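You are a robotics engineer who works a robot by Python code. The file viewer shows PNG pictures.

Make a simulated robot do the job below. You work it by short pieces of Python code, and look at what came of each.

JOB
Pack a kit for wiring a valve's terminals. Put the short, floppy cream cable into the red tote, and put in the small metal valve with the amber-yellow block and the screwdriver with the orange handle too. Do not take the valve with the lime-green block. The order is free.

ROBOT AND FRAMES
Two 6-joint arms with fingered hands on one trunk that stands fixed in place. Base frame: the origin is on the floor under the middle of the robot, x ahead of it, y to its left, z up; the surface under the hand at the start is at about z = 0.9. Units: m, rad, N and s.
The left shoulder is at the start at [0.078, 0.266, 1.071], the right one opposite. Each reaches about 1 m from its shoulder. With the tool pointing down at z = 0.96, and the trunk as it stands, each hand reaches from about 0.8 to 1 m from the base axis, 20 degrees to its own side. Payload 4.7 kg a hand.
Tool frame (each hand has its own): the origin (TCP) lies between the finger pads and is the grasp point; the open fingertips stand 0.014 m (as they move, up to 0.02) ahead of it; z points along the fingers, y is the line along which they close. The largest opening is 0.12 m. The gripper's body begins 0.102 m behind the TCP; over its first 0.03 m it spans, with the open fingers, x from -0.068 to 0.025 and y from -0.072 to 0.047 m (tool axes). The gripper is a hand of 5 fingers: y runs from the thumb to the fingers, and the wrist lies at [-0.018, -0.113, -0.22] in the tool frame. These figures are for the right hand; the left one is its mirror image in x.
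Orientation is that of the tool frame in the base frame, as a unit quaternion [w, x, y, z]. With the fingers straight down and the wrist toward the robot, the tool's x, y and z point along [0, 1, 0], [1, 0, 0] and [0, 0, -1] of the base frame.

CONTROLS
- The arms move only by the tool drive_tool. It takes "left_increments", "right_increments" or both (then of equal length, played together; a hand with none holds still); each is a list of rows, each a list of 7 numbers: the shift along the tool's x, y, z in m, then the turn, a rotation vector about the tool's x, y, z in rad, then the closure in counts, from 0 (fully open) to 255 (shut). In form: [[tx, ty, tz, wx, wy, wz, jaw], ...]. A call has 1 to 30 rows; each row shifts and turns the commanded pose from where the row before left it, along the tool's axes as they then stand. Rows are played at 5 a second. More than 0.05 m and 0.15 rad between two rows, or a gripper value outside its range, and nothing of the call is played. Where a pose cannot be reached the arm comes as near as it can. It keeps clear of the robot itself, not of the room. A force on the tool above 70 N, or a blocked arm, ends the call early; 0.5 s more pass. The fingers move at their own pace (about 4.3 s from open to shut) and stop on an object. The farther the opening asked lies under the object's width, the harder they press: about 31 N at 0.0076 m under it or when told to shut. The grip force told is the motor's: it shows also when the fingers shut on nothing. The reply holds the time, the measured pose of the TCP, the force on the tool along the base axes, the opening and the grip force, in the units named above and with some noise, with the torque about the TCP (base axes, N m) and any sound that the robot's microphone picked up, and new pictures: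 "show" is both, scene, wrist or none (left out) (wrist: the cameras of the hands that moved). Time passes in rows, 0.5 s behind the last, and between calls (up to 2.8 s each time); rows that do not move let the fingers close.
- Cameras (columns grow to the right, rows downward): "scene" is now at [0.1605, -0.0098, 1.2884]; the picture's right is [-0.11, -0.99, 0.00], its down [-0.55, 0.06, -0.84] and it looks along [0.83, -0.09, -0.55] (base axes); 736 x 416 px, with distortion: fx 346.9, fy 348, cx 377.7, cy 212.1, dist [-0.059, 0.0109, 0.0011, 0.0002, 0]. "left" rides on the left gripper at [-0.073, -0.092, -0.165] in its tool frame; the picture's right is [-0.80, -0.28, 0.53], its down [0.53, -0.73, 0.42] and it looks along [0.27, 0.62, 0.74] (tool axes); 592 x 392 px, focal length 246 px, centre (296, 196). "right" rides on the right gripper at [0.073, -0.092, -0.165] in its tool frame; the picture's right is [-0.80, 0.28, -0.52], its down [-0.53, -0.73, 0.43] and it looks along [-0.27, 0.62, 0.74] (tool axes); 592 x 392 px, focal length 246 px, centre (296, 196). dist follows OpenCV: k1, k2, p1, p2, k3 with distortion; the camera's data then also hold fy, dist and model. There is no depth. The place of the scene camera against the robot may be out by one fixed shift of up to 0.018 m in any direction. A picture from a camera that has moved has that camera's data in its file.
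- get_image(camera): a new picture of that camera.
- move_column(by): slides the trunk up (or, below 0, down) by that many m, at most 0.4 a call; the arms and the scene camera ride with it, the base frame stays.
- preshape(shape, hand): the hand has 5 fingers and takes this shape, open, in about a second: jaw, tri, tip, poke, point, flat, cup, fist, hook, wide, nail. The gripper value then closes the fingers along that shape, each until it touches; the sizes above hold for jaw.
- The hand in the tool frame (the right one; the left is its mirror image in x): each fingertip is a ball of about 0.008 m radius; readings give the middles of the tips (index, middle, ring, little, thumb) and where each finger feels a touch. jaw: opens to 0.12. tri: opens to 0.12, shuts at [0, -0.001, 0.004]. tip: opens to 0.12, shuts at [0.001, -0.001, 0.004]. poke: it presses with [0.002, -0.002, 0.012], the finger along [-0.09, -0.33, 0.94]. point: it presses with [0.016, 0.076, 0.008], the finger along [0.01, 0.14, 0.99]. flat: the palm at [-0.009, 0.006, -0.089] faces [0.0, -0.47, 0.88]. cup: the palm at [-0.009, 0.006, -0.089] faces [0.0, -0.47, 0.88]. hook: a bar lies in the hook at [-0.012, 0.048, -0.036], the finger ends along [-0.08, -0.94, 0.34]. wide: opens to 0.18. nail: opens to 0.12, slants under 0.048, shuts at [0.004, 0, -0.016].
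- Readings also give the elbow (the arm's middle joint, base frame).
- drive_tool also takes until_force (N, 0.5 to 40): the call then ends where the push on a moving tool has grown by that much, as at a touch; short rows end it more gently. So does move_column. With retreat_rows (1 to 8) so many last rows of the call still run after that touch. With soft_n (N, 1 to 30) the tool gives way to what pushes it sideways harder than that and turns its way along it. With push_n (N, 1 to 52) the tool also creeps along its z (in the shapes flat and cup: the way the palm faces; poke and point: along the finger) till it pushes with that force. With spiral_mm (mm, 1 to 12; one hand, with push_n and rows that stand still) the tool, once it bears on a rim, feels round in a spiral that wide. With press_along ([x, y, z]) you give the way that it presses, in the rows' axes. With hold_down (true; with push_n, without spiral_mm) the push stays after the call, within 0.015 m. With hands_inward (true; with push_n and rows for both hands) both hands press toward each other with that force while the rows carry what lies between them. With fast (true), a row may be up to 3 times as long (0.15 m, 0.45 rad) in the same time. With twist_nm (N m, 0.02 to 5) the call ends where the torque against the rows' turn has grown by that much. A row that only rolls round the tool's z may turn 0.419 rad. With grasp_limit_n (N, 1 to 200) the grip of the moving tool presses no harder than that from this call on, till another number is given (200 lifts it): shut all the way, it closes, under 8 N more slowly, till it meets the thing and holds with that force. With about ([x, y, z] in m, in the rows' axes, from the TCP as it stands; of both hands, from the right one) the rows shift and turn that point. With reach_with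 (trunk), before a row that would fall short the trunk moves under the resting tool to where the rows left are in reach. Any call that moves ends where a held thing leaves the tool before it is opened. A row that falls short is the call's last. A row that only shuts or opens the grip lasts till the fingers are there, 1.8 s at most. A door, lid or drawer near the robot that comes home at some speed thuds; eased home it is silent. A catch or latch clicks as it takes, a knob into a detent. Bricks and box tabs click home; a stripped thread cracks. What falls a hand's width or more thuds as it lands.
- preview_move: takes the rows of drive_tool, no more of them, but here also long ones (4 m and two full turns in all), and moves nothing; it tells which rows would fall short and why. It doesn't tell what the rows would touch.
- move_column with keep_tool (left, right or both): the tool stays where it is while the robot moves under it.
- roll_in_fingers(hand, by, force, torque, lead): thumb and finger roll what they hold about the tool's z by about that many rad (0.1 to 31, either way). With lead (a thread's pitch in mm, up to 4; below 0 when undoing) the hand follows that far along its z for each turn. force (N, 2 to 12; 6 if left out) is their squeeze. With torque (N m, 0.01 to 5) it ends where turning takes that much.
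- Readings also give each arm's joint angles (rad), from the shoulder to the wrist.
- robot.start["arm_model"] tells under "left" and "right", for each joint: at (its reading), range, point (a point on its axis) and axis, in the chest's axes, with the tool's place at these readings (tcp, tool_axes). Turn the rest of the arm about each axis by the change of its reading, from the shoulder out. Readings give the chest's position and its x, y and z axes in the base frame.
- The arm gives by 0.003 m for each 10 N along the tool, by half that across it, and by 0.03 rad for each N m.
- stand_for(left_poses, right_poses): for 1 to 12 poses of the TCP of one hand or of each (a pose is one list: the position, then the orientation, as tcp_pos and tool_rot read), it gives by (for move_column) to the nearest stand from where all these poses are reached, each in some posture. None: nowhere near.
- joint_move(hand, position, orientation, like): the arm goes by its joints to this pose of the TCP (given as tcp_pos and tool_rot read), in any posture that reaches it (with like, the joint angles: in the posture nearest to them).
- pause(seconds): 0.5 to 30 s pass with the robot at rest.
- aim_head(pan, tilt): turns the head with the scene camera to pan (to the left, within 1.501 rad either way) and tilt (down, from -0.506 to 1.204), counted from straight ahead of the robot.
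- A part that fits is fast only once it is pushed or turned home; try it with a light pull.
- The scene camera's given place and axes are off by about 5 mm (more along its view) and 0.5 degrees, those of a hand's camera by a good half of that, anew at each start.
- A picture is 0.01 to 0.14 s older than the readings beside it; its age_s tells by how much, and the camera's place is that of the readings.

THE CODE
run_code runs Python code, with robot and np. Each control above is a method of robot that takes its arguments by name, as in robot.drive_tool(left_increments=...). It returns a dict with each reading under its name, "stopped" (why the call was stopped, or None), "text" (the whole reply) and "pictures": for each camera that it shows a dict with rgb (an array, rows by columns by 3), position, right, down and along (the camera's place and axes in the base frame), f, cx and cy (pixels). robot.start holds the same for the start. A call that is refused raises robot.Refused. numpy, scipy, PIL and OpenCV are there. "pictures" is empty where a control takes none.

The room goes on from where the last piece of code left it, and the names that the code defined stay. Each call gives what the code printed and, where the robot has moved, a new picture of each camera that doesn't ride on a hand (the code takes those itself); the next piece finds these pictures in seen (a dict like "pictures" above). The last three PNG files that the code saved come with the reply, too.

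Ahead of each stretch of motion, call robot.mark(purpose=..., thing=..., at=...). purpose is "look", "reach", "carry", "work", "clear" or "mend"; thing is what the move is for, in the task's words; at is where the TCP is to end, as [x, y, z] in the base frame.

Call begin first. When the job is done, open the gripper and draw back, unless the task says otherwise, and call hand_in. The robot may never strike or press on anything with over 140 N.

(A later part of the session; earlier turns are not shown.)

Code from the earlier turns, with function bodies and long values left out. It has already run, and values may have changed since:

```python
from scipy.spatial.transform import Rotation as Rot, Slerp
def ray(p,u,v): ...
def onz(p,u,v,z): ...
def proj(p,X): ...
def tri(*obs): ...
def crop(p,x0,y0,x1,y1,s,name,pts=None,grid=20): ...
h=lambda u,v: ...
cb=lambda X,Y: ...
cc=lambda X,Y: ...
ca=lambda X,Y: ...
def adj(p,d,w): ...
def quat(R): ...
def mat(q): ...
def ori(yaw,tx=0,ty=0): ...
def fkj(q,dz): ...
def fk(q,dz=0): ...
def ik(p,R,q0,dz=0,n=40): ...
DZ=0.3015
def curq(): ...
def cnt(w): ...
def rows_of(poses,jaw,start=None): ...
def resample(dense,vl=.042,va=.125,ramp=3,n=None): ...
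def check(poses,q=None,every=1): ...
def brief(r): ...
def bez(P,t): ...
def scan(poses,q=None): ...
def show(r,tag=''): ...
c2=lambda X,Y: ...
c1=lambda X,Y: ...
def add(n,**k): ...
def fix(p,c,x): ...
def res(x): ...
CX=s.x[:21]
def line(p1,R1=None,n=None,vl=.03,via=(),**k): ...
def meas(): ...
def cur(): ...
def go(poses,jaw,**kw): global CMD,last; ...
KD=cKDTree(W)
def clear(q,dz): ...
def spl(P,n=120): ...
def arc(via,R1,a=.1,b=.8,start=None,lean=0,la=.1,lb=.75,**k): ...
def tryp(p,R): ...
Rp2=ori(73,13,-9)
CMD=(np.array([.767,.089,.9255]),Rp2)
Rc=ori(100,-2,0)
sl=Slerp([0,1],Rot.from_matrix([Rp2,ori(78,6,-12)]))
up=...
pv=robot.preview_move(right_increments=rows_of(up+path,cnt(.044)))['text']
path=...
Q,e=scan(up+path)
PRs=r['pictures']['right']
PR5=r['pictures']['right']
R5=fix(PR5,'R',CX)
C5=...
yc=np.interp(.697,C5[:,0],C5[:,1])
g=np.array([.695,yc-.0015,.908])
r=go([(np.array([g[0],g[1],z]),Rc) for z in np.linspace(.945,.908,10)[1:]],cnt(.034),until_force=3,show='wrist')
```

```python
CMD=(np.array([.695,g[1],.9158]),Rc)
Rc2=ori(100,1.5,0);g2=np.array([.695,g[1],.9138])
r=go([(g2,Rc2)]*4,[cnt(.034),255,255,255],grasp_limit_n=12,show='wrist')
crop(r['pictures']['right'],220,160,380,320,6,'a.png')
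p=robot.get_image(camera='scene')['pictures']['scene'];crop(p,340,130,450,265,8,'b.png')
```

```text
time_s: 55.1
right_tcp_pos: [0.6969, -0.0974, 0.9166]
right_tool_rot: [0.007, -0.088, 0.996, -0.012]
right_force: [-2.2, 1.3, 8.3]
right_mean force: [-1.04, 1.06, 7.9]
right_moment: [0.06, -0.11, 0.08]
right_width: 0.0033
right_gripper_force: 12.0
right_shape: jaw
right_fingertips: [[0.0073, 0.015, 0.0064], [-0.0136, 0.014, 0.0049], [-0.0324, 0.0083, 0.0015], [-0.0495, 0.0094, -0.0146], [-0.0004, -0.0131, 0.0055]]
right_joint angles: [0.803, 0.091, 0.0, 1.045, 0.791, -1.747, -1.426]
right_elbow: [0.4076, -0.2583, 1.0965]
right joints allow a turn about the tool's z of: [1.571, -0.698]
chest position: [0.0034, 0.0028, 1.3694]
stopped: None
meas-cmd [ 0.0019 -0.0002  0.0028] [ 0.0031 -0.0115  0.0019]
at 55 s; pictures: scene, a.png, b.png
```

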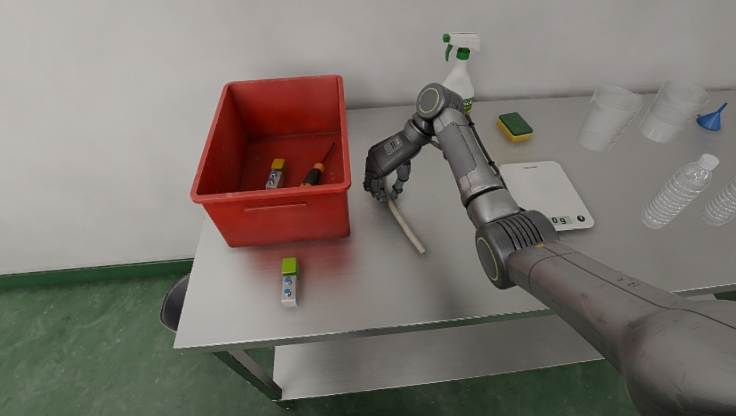

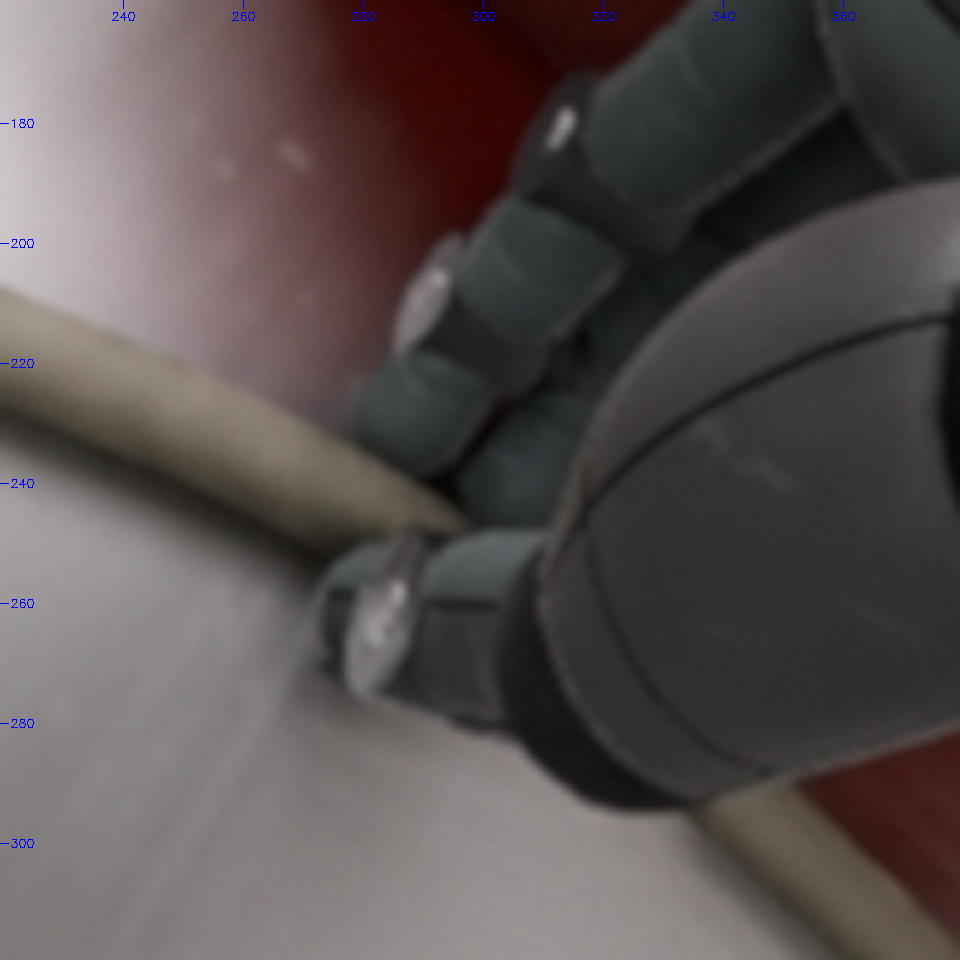

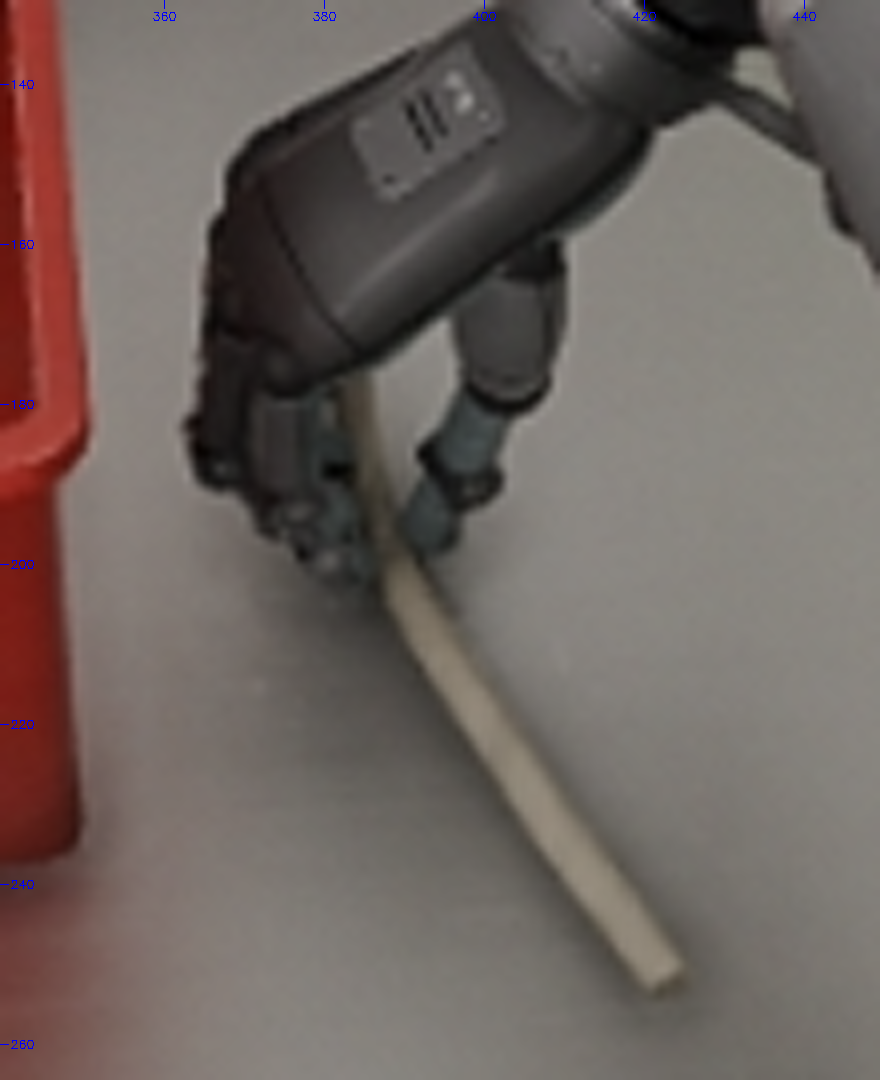

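```python
robot.mark(purpose='carry',thing='short, floppy cream cable',at=[.78,.13,.96])
st=[(g2+[0,0,d],Rc2) for d in(.006,.015)]
path=st+arc([[.695,-.099,.99],[.71,-.11,1.07],[.735,-.10,1.15]],ori(92,0,-6),start=st[-1],a=.15,b=1,vl=.03,ramp=2)
Q,e=scan(path);print(e,Q[:,5].min(),np.min([clear(q,DZ) for q in Q],0));assert e<1e-3
r=go(path,255,show='both');show(r)
PL6=robot.get_image(camera='left')['pictures']['left'];crop(PL6,320,0,592,260,4,'left.png');PR6=r['pictures']['right'];P6=r['pictures']['scene']
```

```text
6.754522419029752e-05 -1.911281843135016 [0.1621 0.1026 0.1811 0.0257]
time_s: 58.0
right_tcp_pos: [0.7353, -0.1008, 1.1505]
right_tool_rot: [0.054, -0.019, 0.998, 0.0]
right_force: [-0.9, 0.2, -0.2]
right_moment: [-0.01, -0.01, -0.02]
right_width: 0.0031
right_gripper_force: 11.7
right_shape: jaw
right_fingertips: [[0.0075, 0.0166, 0.006], [-0.0125, 0.0139, 0.0045], [-0.0329, 0.0067, 0.0008], [-0.0495, 0.0094, -0.0146], [-0.0004, -0.0131, 0.0055]]
right_joint angles: [1.026, 0.215, 0.0, 1.304, 0.972, -1.909, -1.014]
right_elbow: [0.4706, -0.2852, 1.1877]
right joints allow a turn about the tool's z of: [2.443, -0.175]
chest position: [0.0052, 0.0014, 1.3677]
stopped: None
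meas-cmd [ 0.0003 -0.0008  0.0005] [-0.0019 -0.0034  0.0031]
at 58 s; pictures: scene, scene.png, right.png, left.png
```

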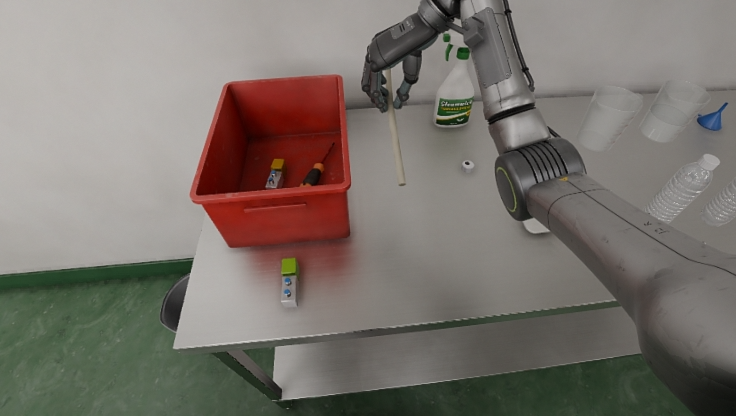

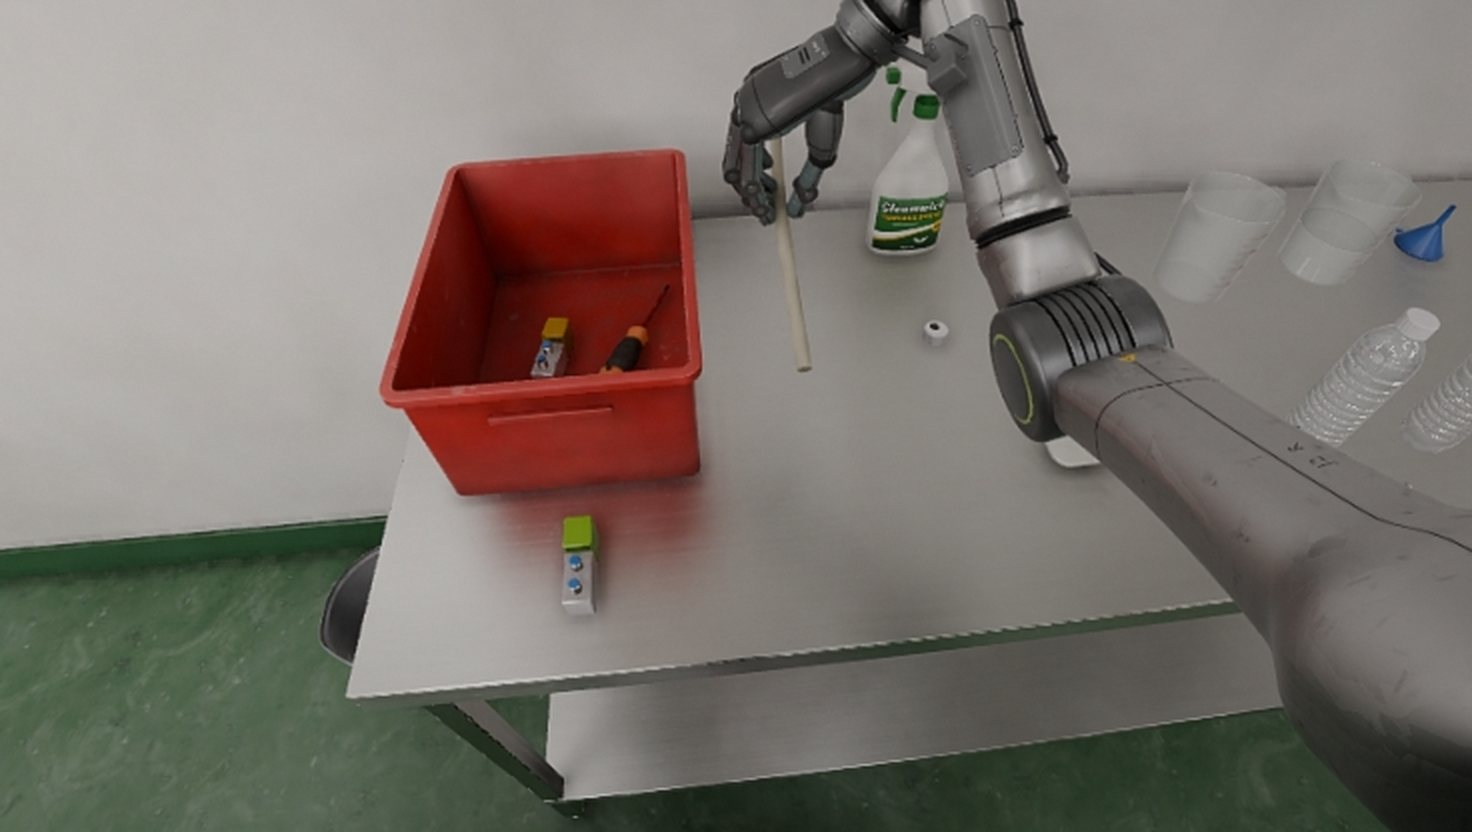

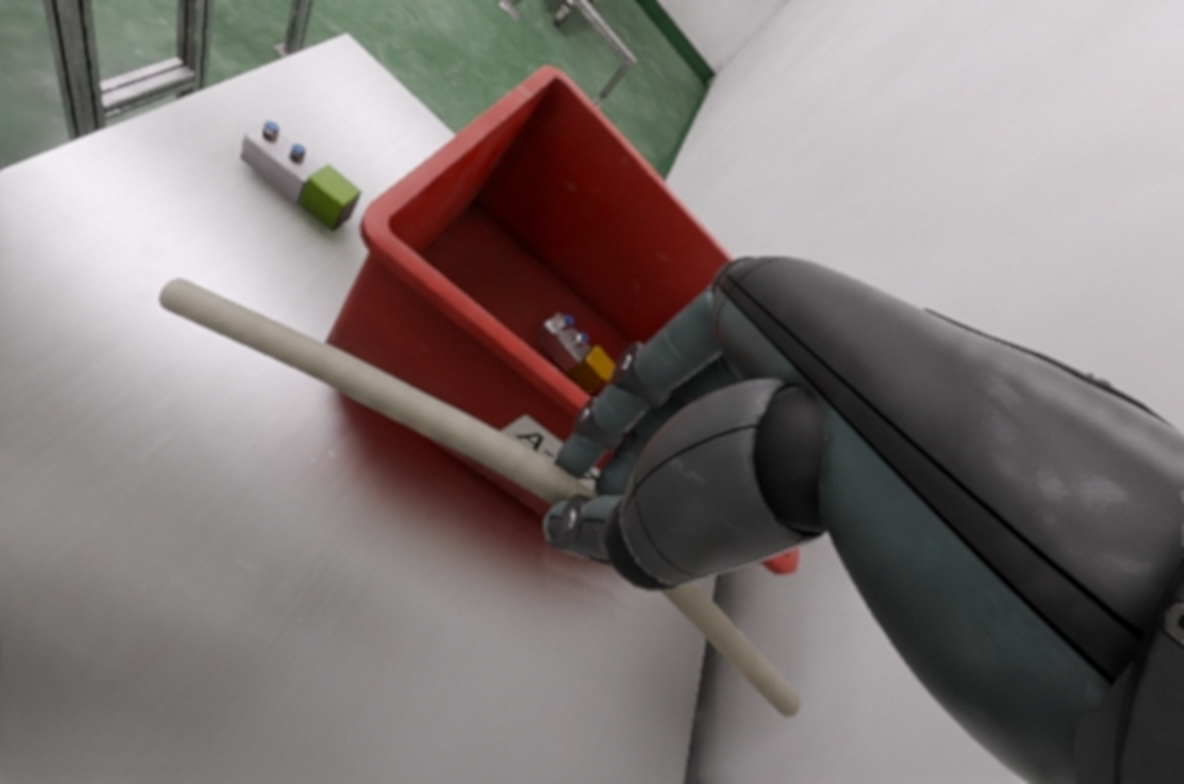

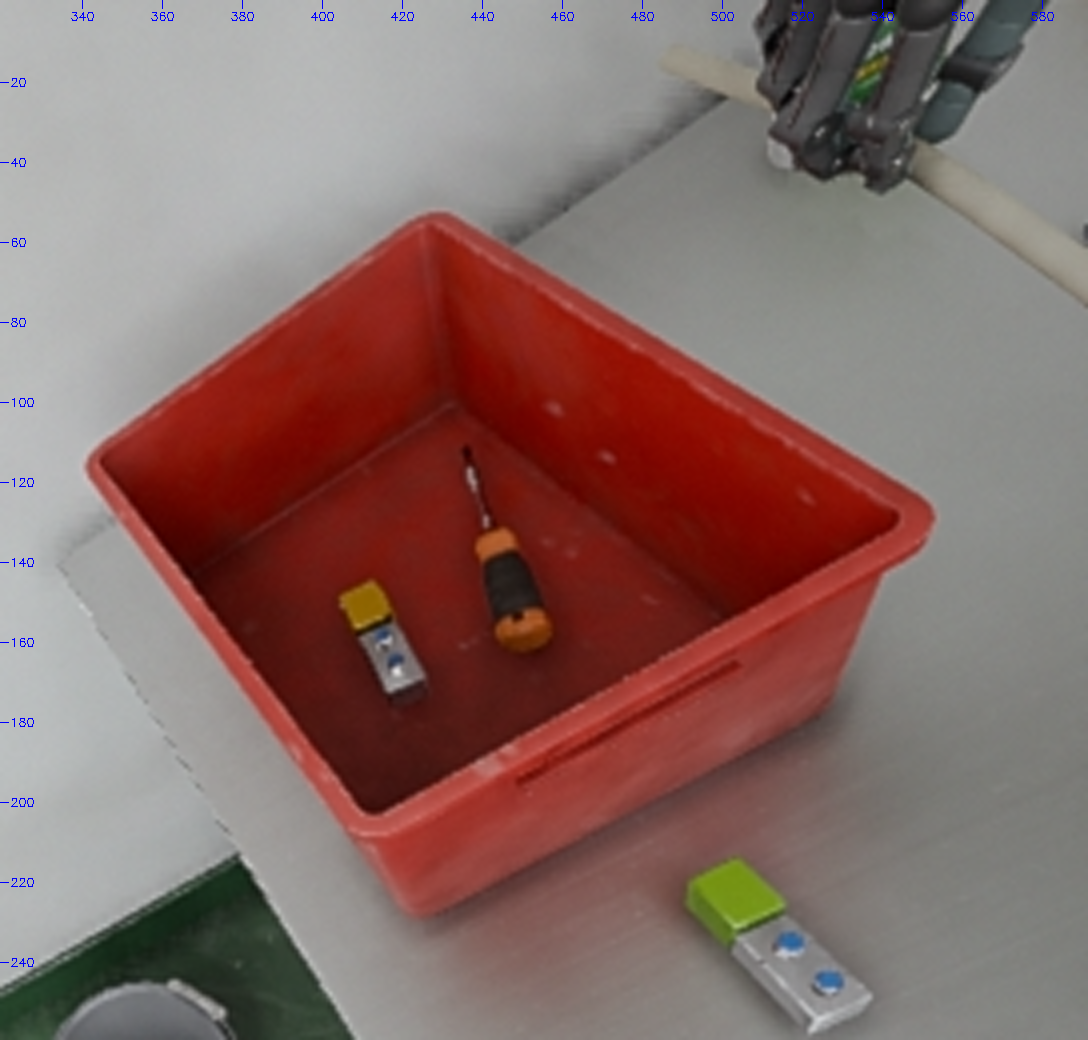

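```python
S6,R6,L6=fix(P6,'S',CX),fix(PR6,'R',CX),fix(PL6,'L',CX)
cl6=lambda X,Y:(320+X/4-.5,Y/4-.5)
en,_=tri((S6,*h(804,369)),(R6,*h(171,292)));print(en,_)
ef,_=tri((L6,*cl6(668,58)),(R6,*h(793,708)));print(ef,_)
pm,Rm=meas();enT=Rm.T@(en-pm);efT=Rm.T@(ef-pm);print(enT,efT,np.linalg.norm(en-ef))
RS=fix(PRs,'R',CX)
vb1=tri((RS,*h(459,363)),(L6,*cl6(396,661)));vb2=tri((RS,*h(485,383)),(L6,*cl6(383,636)));vy=tri((RS,*h(514,412)),(L6,*cl6(364,602)),(S6,*h(555,326)))
print(vb1,vb2,vy)
print('sd hole',tri((RS,*h(397,460)),(L6,*cl6(518,616))),'tip',tri((RS,*h(545,620)),(L6,*cl6(467,447)),(S6,*h(668,286))),'collar',tri((RS,*h(460,537)),(L6,*cl6(496,545)),(S6,*h(637,334))))
print('rim inner FL',tri((R6,*h(556,80)),(L6,*cl6(372,812)),(S6,*h(395,389))),'FR',tri((R6,*h(388,222)),(L6,*cl6(898,518)),(S6,*h(686,365))))
print('rim inner BL',onz(L6,*cl6(103,467),1.079),onz(S6,*h(457,171),1.079),'BR',onz(L6,*cl6(430,224),1.079),onz(S6,*h(675,157),1.079))
```

```text
[ 0.5701 -0.1001  1.0902] [0.0004, 0.0004]
[ 0.9114 -0.1191  1.1263] [0.0016, 0.0016]
[0.1706 0.0071 0.0421] [-0.1716 -0.0249  0.043 ] 0.343729399382712
(array([0.7545, 0.1843, 0.9482]), [0.0009, 0.0009]) (array([0.7788, 0.1795, 0.9484]), [0.0005, 0.0005]) (array([0.8141, 0.1721, 0.944 ]), [0.0025, 0.0025, 0.0003])
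sd hole (array([0.7422, 0.1031, 0.9362]), [0.0006, 0.0006]) tip (array([0.9117, 0.0297, 0.9126]), [0.0012, 0.0016, 0.001]) collar (array([0.813 , 0.0717, 0.919 ]), [0.0014, 0.0013, 0.0004])
rim inner FL (array([0.6009, 0.2745, 1.0785]), [0.0014, 0.001, 0.0007]) FR (array([0.5985, 0.0068, 1.0802]), [0.0006, 0.0008, 0.0011])
rim inner BL [0.9617 0.2757 1.079 ] [0.9662 0.276  1.079 ] BR [0.968  0.0025 1.079 ] [0.96   0.0023 1.079 ]
at 58 s; pictures: none, as the robot has not moved
```

```python
cabT=np.array([bez([enT,2*np.array([0,0,.009])-(enT+efT)/2,efT],t) for t in np.linspace(0,1,30)])
Rp3=ori(68,1,-3)
path=arc([[.745,-.085,1.19],[.77,0.0,1.205],[.785,.125,1.19],[.785,.131,1.08],[.785,.130,.975]],Rp3,a=.03,b=.6,vl=.027,ramp=3)
Q,e=scan(path);print(len(path),e,Q[:,5].min(),Q[:,1].min(),Q[-1],np.min([clear(q,DZ) for q in Q],0))
cc_=np.array([KD.query(p+cabT@R.T)[0].min() for p,R in path]);print(cc_)
pl=np.array([.785,.130,.942]);print(pl+Rp3@enT,pl+Rp3@efT,clear(ik(pl,Rp3,Q[-1],DZ)[0],DZ))
pv=robot.preview_move(right_increments=rows_of(path+[(pl,Rp3)],255))['text'];print(pv)
assert 'every row is in reach' in pv and e<1e-3 and cc_.min()>.018
robot.mark(purpose='carry',thing='short, floppy cream cable',at=[.785,.130,.947])
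r=go(path,255,show='wrist');show(r)
p=robot.get_image(camera='left')['pictures']['left'];crop(p,320,0,592,260,4,'left.png')
```

```text
19 5.205052959540818e-05 -1.913367243865599 -0.17913090967758255 [ 1.131  -0.1791  0.      0.6173  0.4852 -1.1838 -0.8276] [0.076  0.039  0.0698 0.0486]
[0.092  0.0862 0.073  0.0614 0.0605 0.0632 0.0642 0.063  0.0578 0.0471 0.033  0.0266 0.0264 0.0262 0.0257 0.0252 0.0246 0.0242 0.024 ]
[0.6314 0.1987 0.8909] [0.9365 0.0413 0.9085] [0.0447 0.0213 0.0469 0.0289]
every row is in reach
right fingertips at the last pose, as now bent (base frame): [[0.785, 0.147, 0.936], [0.803, 0.138, 0.938], [0.819, 0.124, 0.943], [0.834, 0.12, 0.96], [0.781, 0.118, 0.938]]
time_s: 63.1
right_tcp_pos: [0.7858, 0.13, 0.9745]
right_tool_rot: [0.027, 0.188, 0.982, -0.01]
right_force: [-0.1, -0.6, -0.4]
right_moment: [0.0, -0.03, 0.0]
right_width: 0.0031
right_gripper_force: 11.8
right_shape: jaw
right_fingertips: [[0.0075, 0.0166, 0.006], [-0.0125, 0.0139, 0.0045], [-0.0329, 0.0067, 0.0008], [-0.0495, 0.0094, -0.0146], [-0.0004, -0.0131, 0.0055]]
right_joint angles: [1.126, -0.178, 0.0, 0.637, 0.489, -1.185, -0.833]
right_elbow: [0.4439, -0.1123, 1.198]
right joints allow a turn about the tool's z of: [0.349, -0.175]
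chest position: [0.0041, 0.0034, 1.3685]
stopped: None
meas-cmd [ 0.0008  0.     -0.0005] [ 0.0057 -0.0071  0.0054]
at 63 s; pictures: scene, right.png, left.png
```

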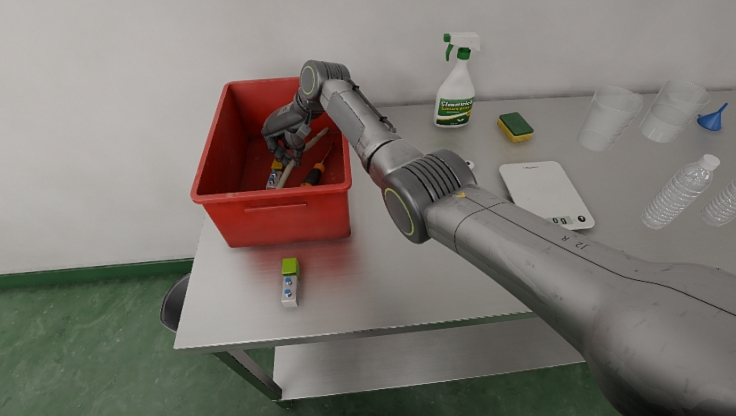

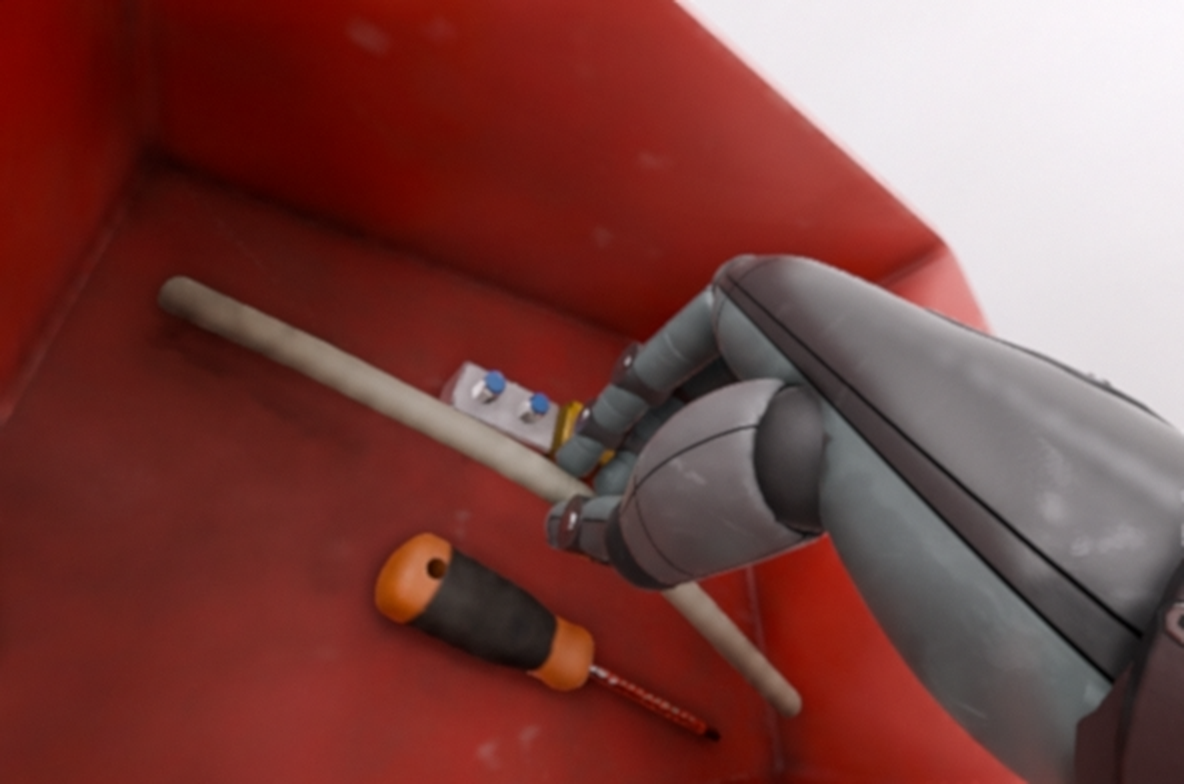

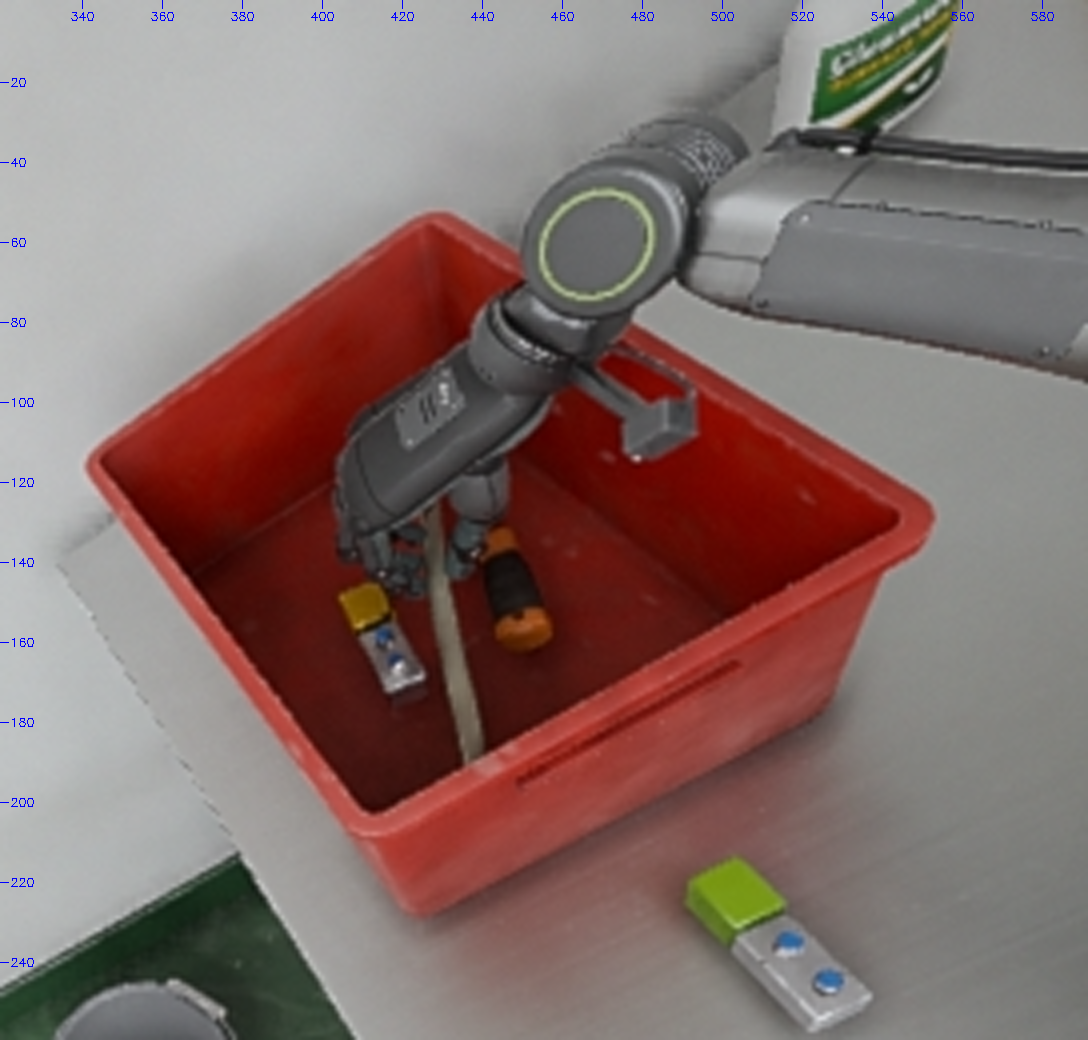

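```python
Rp4=ori(69,1,-1);sl=Slerp([0,1],Rot.from_matrix([Rp3,Rp4]))
r=go([(np.array([.785,.130,.975-.032*t]),sl(t).as_matrix()) for t in np.linspace(0,1,8)[1:]],255,until_force=3,show='wrist');show(r)
p=robot.get_image(camera='left')['pictures']['left'];crop(p,320,0,592,260,4,'left.png')
```

```text
time_s: 65.3
right_tcp_pos: [0.7885, 0.131, 0.947]
right_tool_rot: [0.009, 0.185, 0.983, -0.008]
right_force: [0.4, 0.3, 0.8]
right_moment: [0.02, -0.03, 0.02]
right_width: 0.003
right_gripper_force: 12.1
right_shape: jaw
right_fingertips: [[0.0067, 0.0149, 0.0056], [-0.0125, 0.0139, 0.0045], [-0.0327, 0.0067, 0.0001], [-0.0495, 0.0094, -0.0146], [-0.0004, -0.0131, 0.0055]]
right_touch: [-, [-0.0131, 0.0341, 0.0025], -, -, -]
right_joint angles: [1.23, -0.164, 0.0, 0.339, 0.607, -1.033, -0.939]
right_elbow: [0.4617, -0.1066, 1.2352]
right joints allow a turn about the tool's z of: [0.349, 0.0]
chest position: [0.0041, 0.0033, 1.3685]
stopped in row 7 (right hand): the force on the tool changed by as much as was asked; the commanded pose now lies on the row's line, as far along as the tool got
stopped: stopped in row 7 (right hand): the force on the tool changed by as much as was asked; the commanded pose now lies on the row's line, as far along as the tool got
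meas-cmd [0. 0. 0.] [0. 0. 0.]
at 65 s; pictures: scene, right.png, left.png
```

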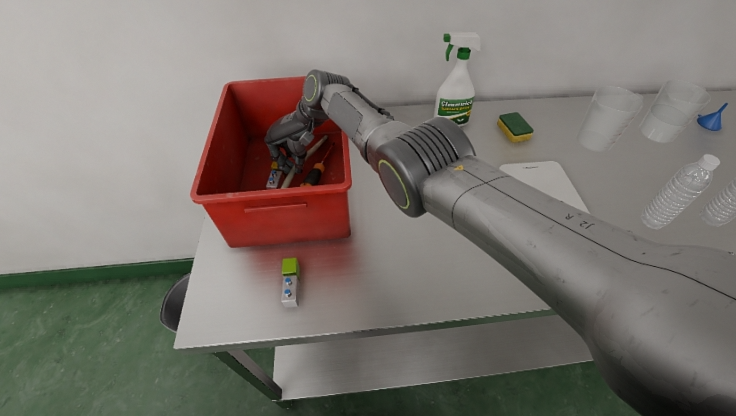

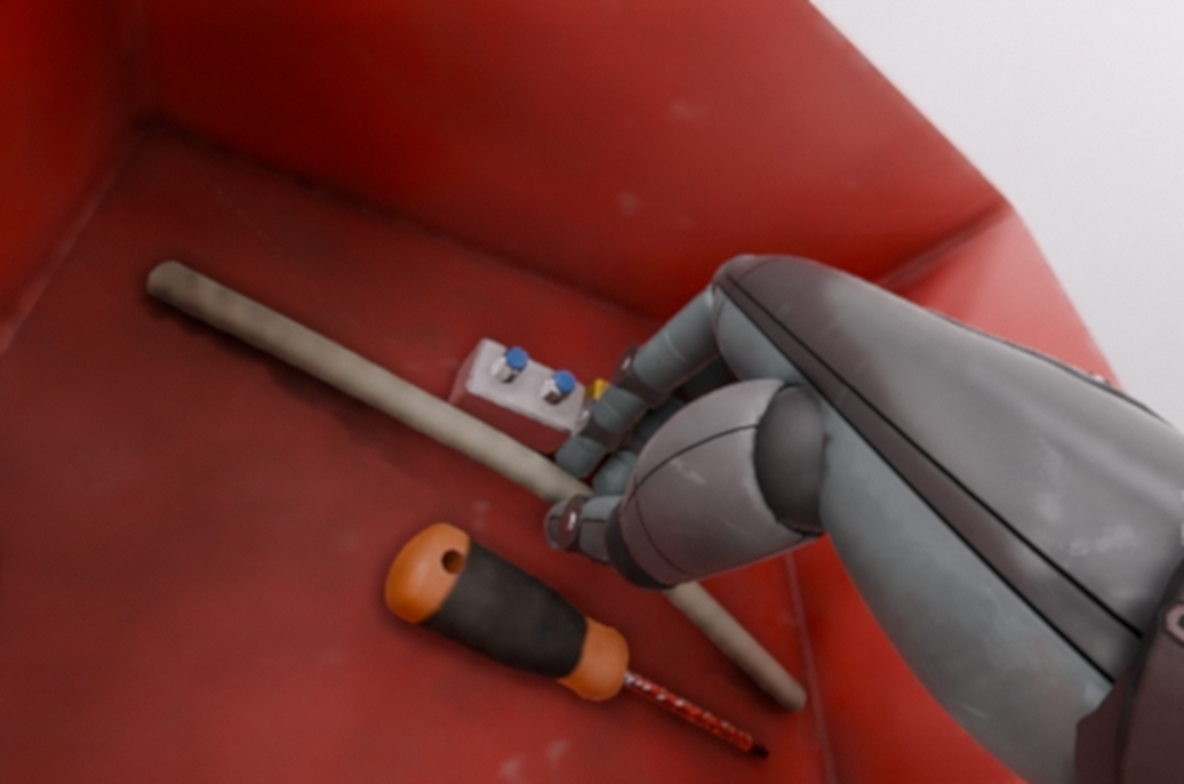

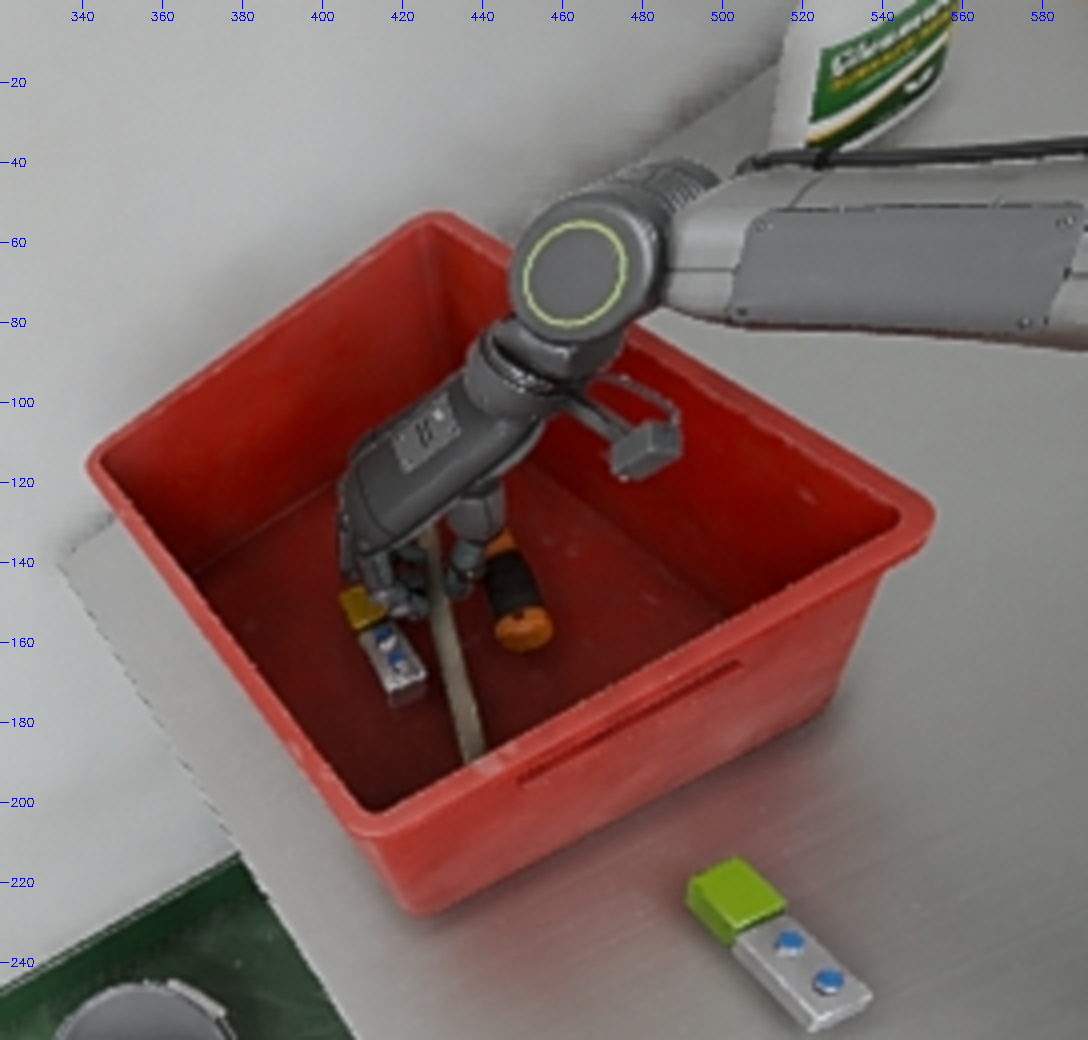

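```python
CMD=(np.array([.785,.130,.947]),Rp4)
o=(CMD[0]+Rp4@[0,-.007,0]+[0,0,.005],Rp4)
out=arc([[o[0][0],o[0][1],1.03],[.778,.115,1.15],[.74,.02,1.19],[.68,-.13,1.19]],ori(75,-3,-20),start=o,a=.2,b=1,vl=.038,ramp=3)
path=[o,o]+out
jaw=[cnt(.028)]*2+list(np.interp(np.arange(len(out)),[0,2,len(out)-2],[cnt(.028),cnt(.028),0]))
Q,e=scan(path);print(len(path),e,Q[:,5].min(),np.min([clear(q,DZ) for q in Q],0))
pv=robot.preview_move(right_increments=rows_of(path,jaw))['text'];print(pv)
assert 'every row is in reach' in pv and e<1e-3
robot.mark(purpose='clear',thing='short, floppy cream cable',at=out[-1][0].tolist())
r=go(path,jaw,show='both');show(r)
p=robot.get_image(camera='left')['pictures']['left'];crop(p,320,0,592,260,4,'left.png')
```

```text
16 4.6531972844101086e-05 -1.902619612495247 [0.053  0.019  0.0476 0.025 ]
every row is in reach
right fingertips at the last pose, as now bent (base frame): [[0.678, -0.114, 1.181], [0.695, -0.12, 1.189], [0.71, -0.132, 1.2], [0.72, -0.134, 1.22], [0.676, -0.143, 1.183]]
time_s: 69.8
right_tcp_pos: [0.6773, -0.131, 1.1884]
right_tool_rot: [0.179, 0.133, 0.975, 0.004]
right_force: [0.2, -0.5, 0.0]
right_moment: [0.04, 0.02, 0.01]
right_width: 0.1135
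right_gripper_force: 0.0
right_shape: jaw
right_fingertips: [[0.008, 0.0682, 0.0042], [-0.0137, 0.0679, 0.0038], [-0.0331, 0.0685, 0.0006], [-0.0511, 0.066, -0.021], [0.0, -0.0688, 0.0031]]
right_joint angles: [0.84, 0.243, 0.0, 1.901, 0.822, -1.895, -0.679]
right_elbow: [0.428, -0.3184, 1.1202]
right joints allow a turn about the tool's z of: [1.396, -0.349]
chest position: [0.0057, 0.0024, 1.3688]
stopped: None
meas-cmd [-0.0027 -0.001  -0.0016] [ 0.0012 -0.0073  0.0003]
at 71 s; pictures: scene, scene.png, right.png, left.png
```

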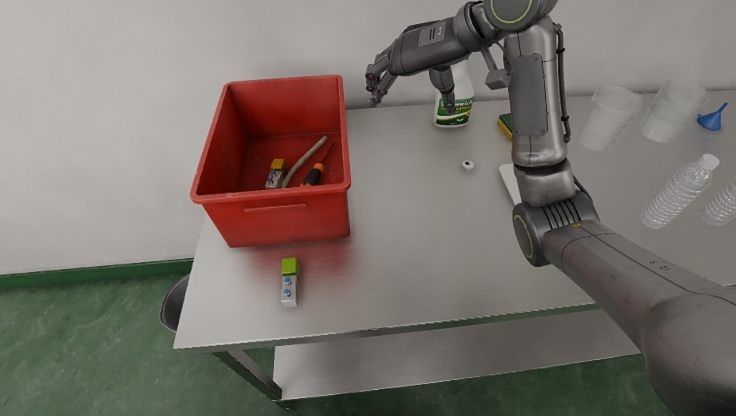

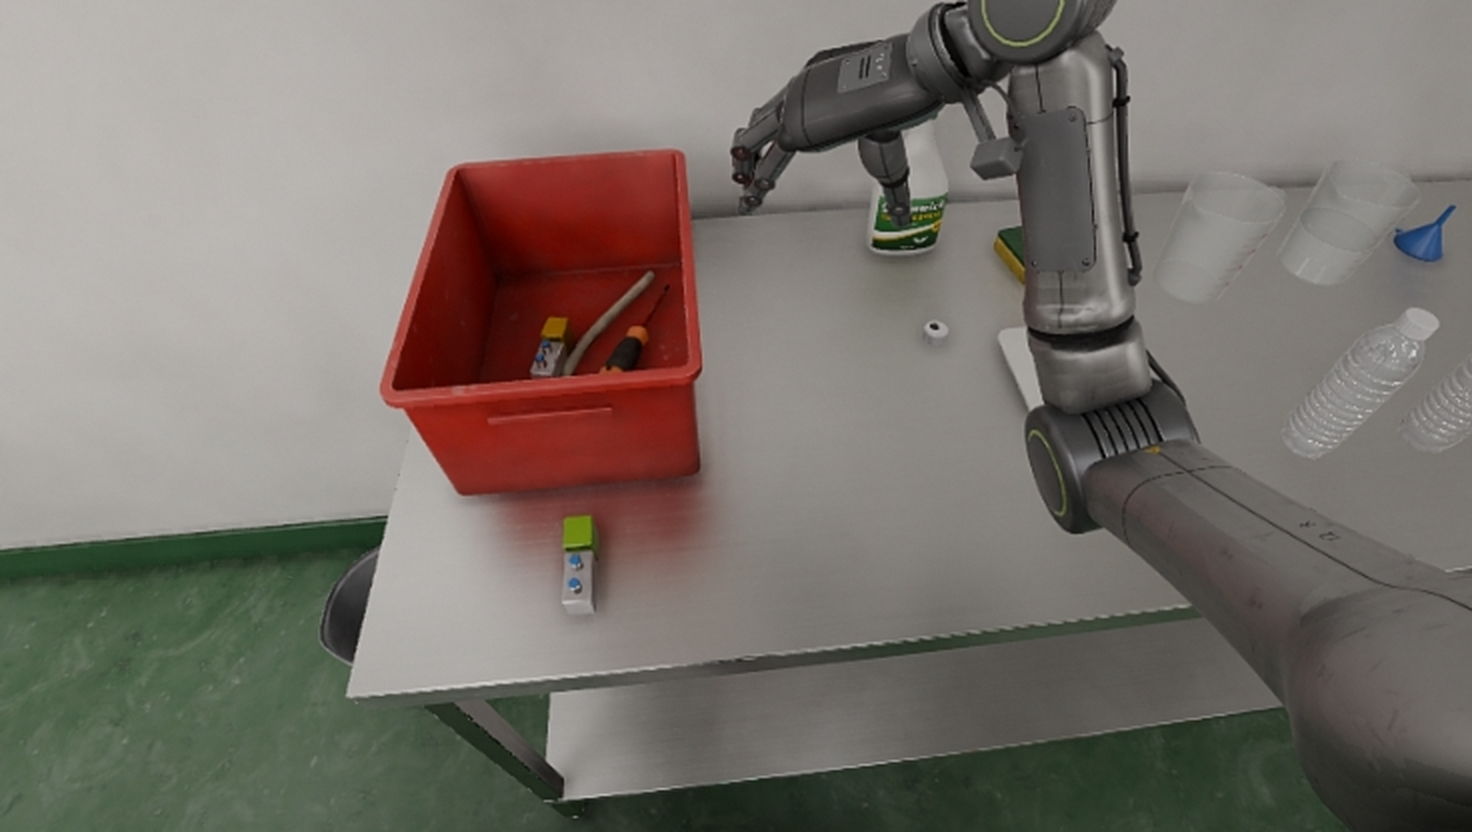

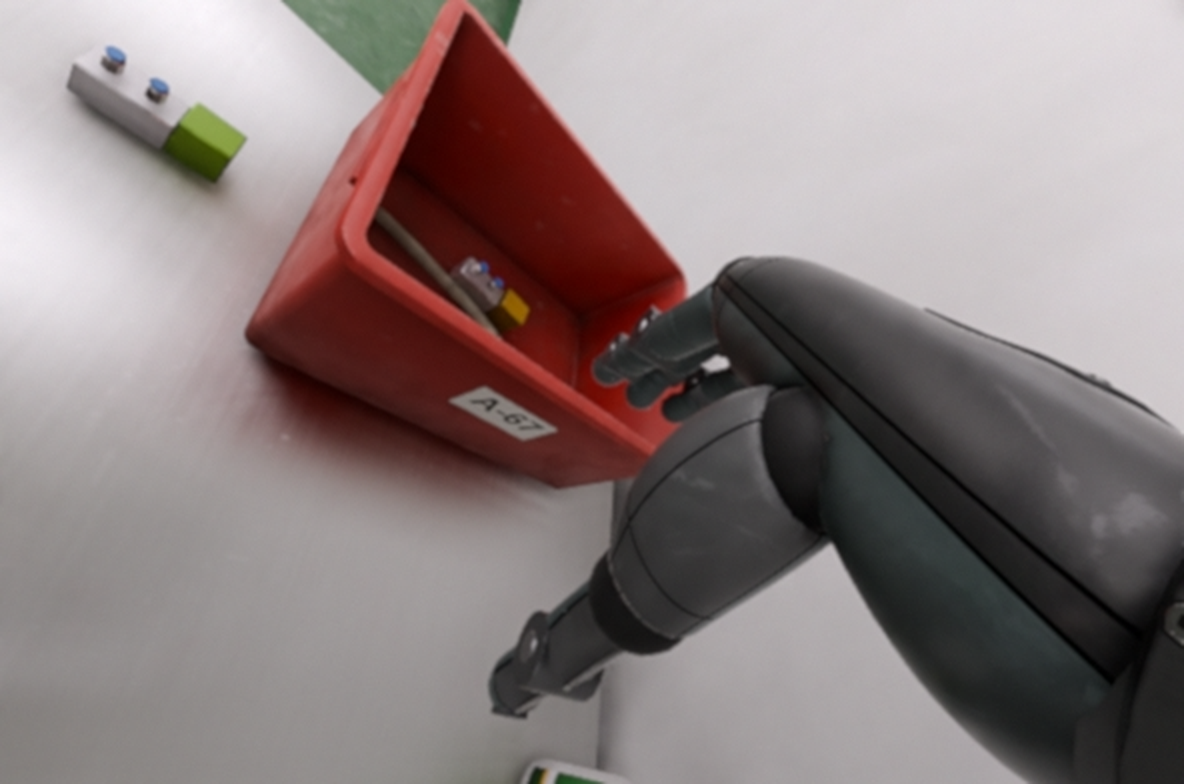

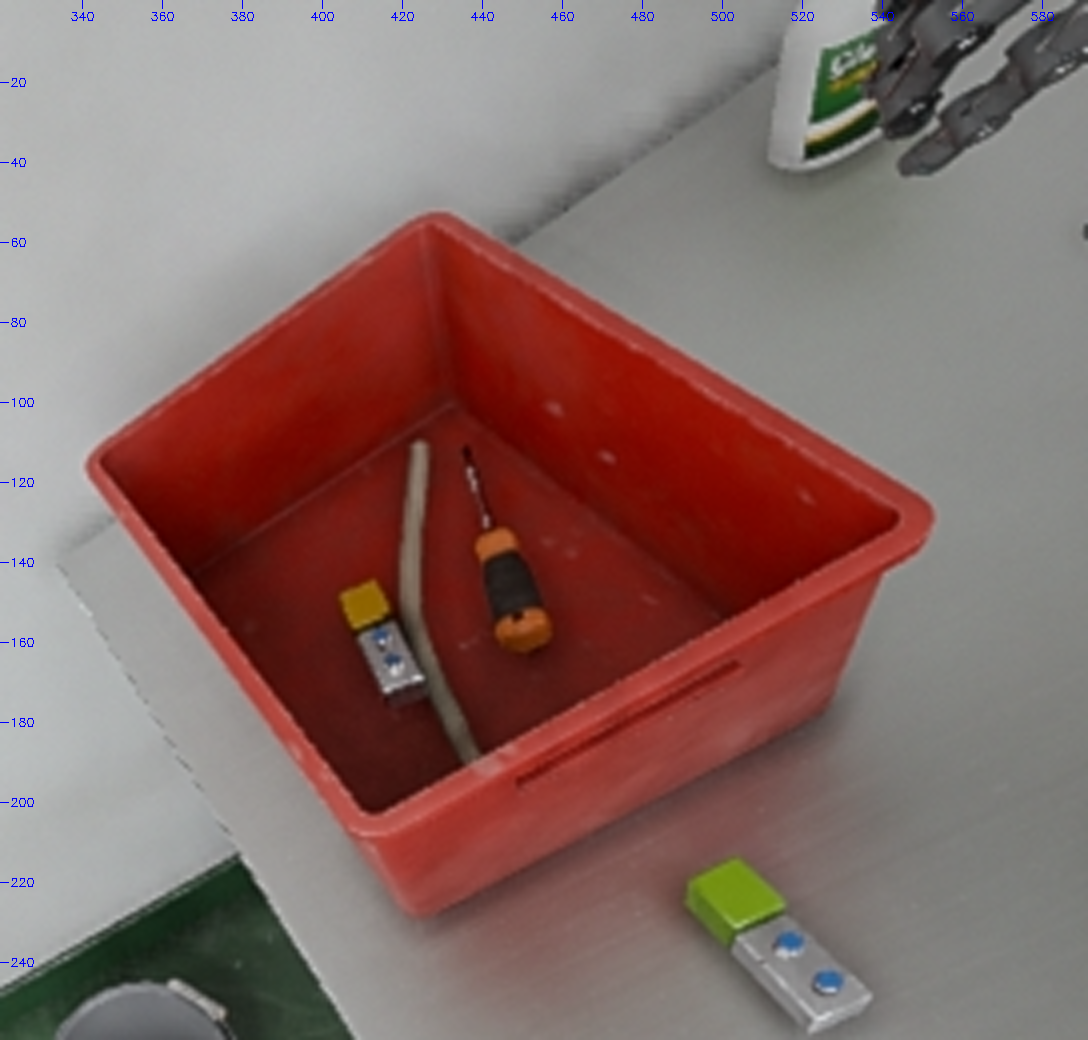

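Request:
hand_in()

```text
Handed in.
```

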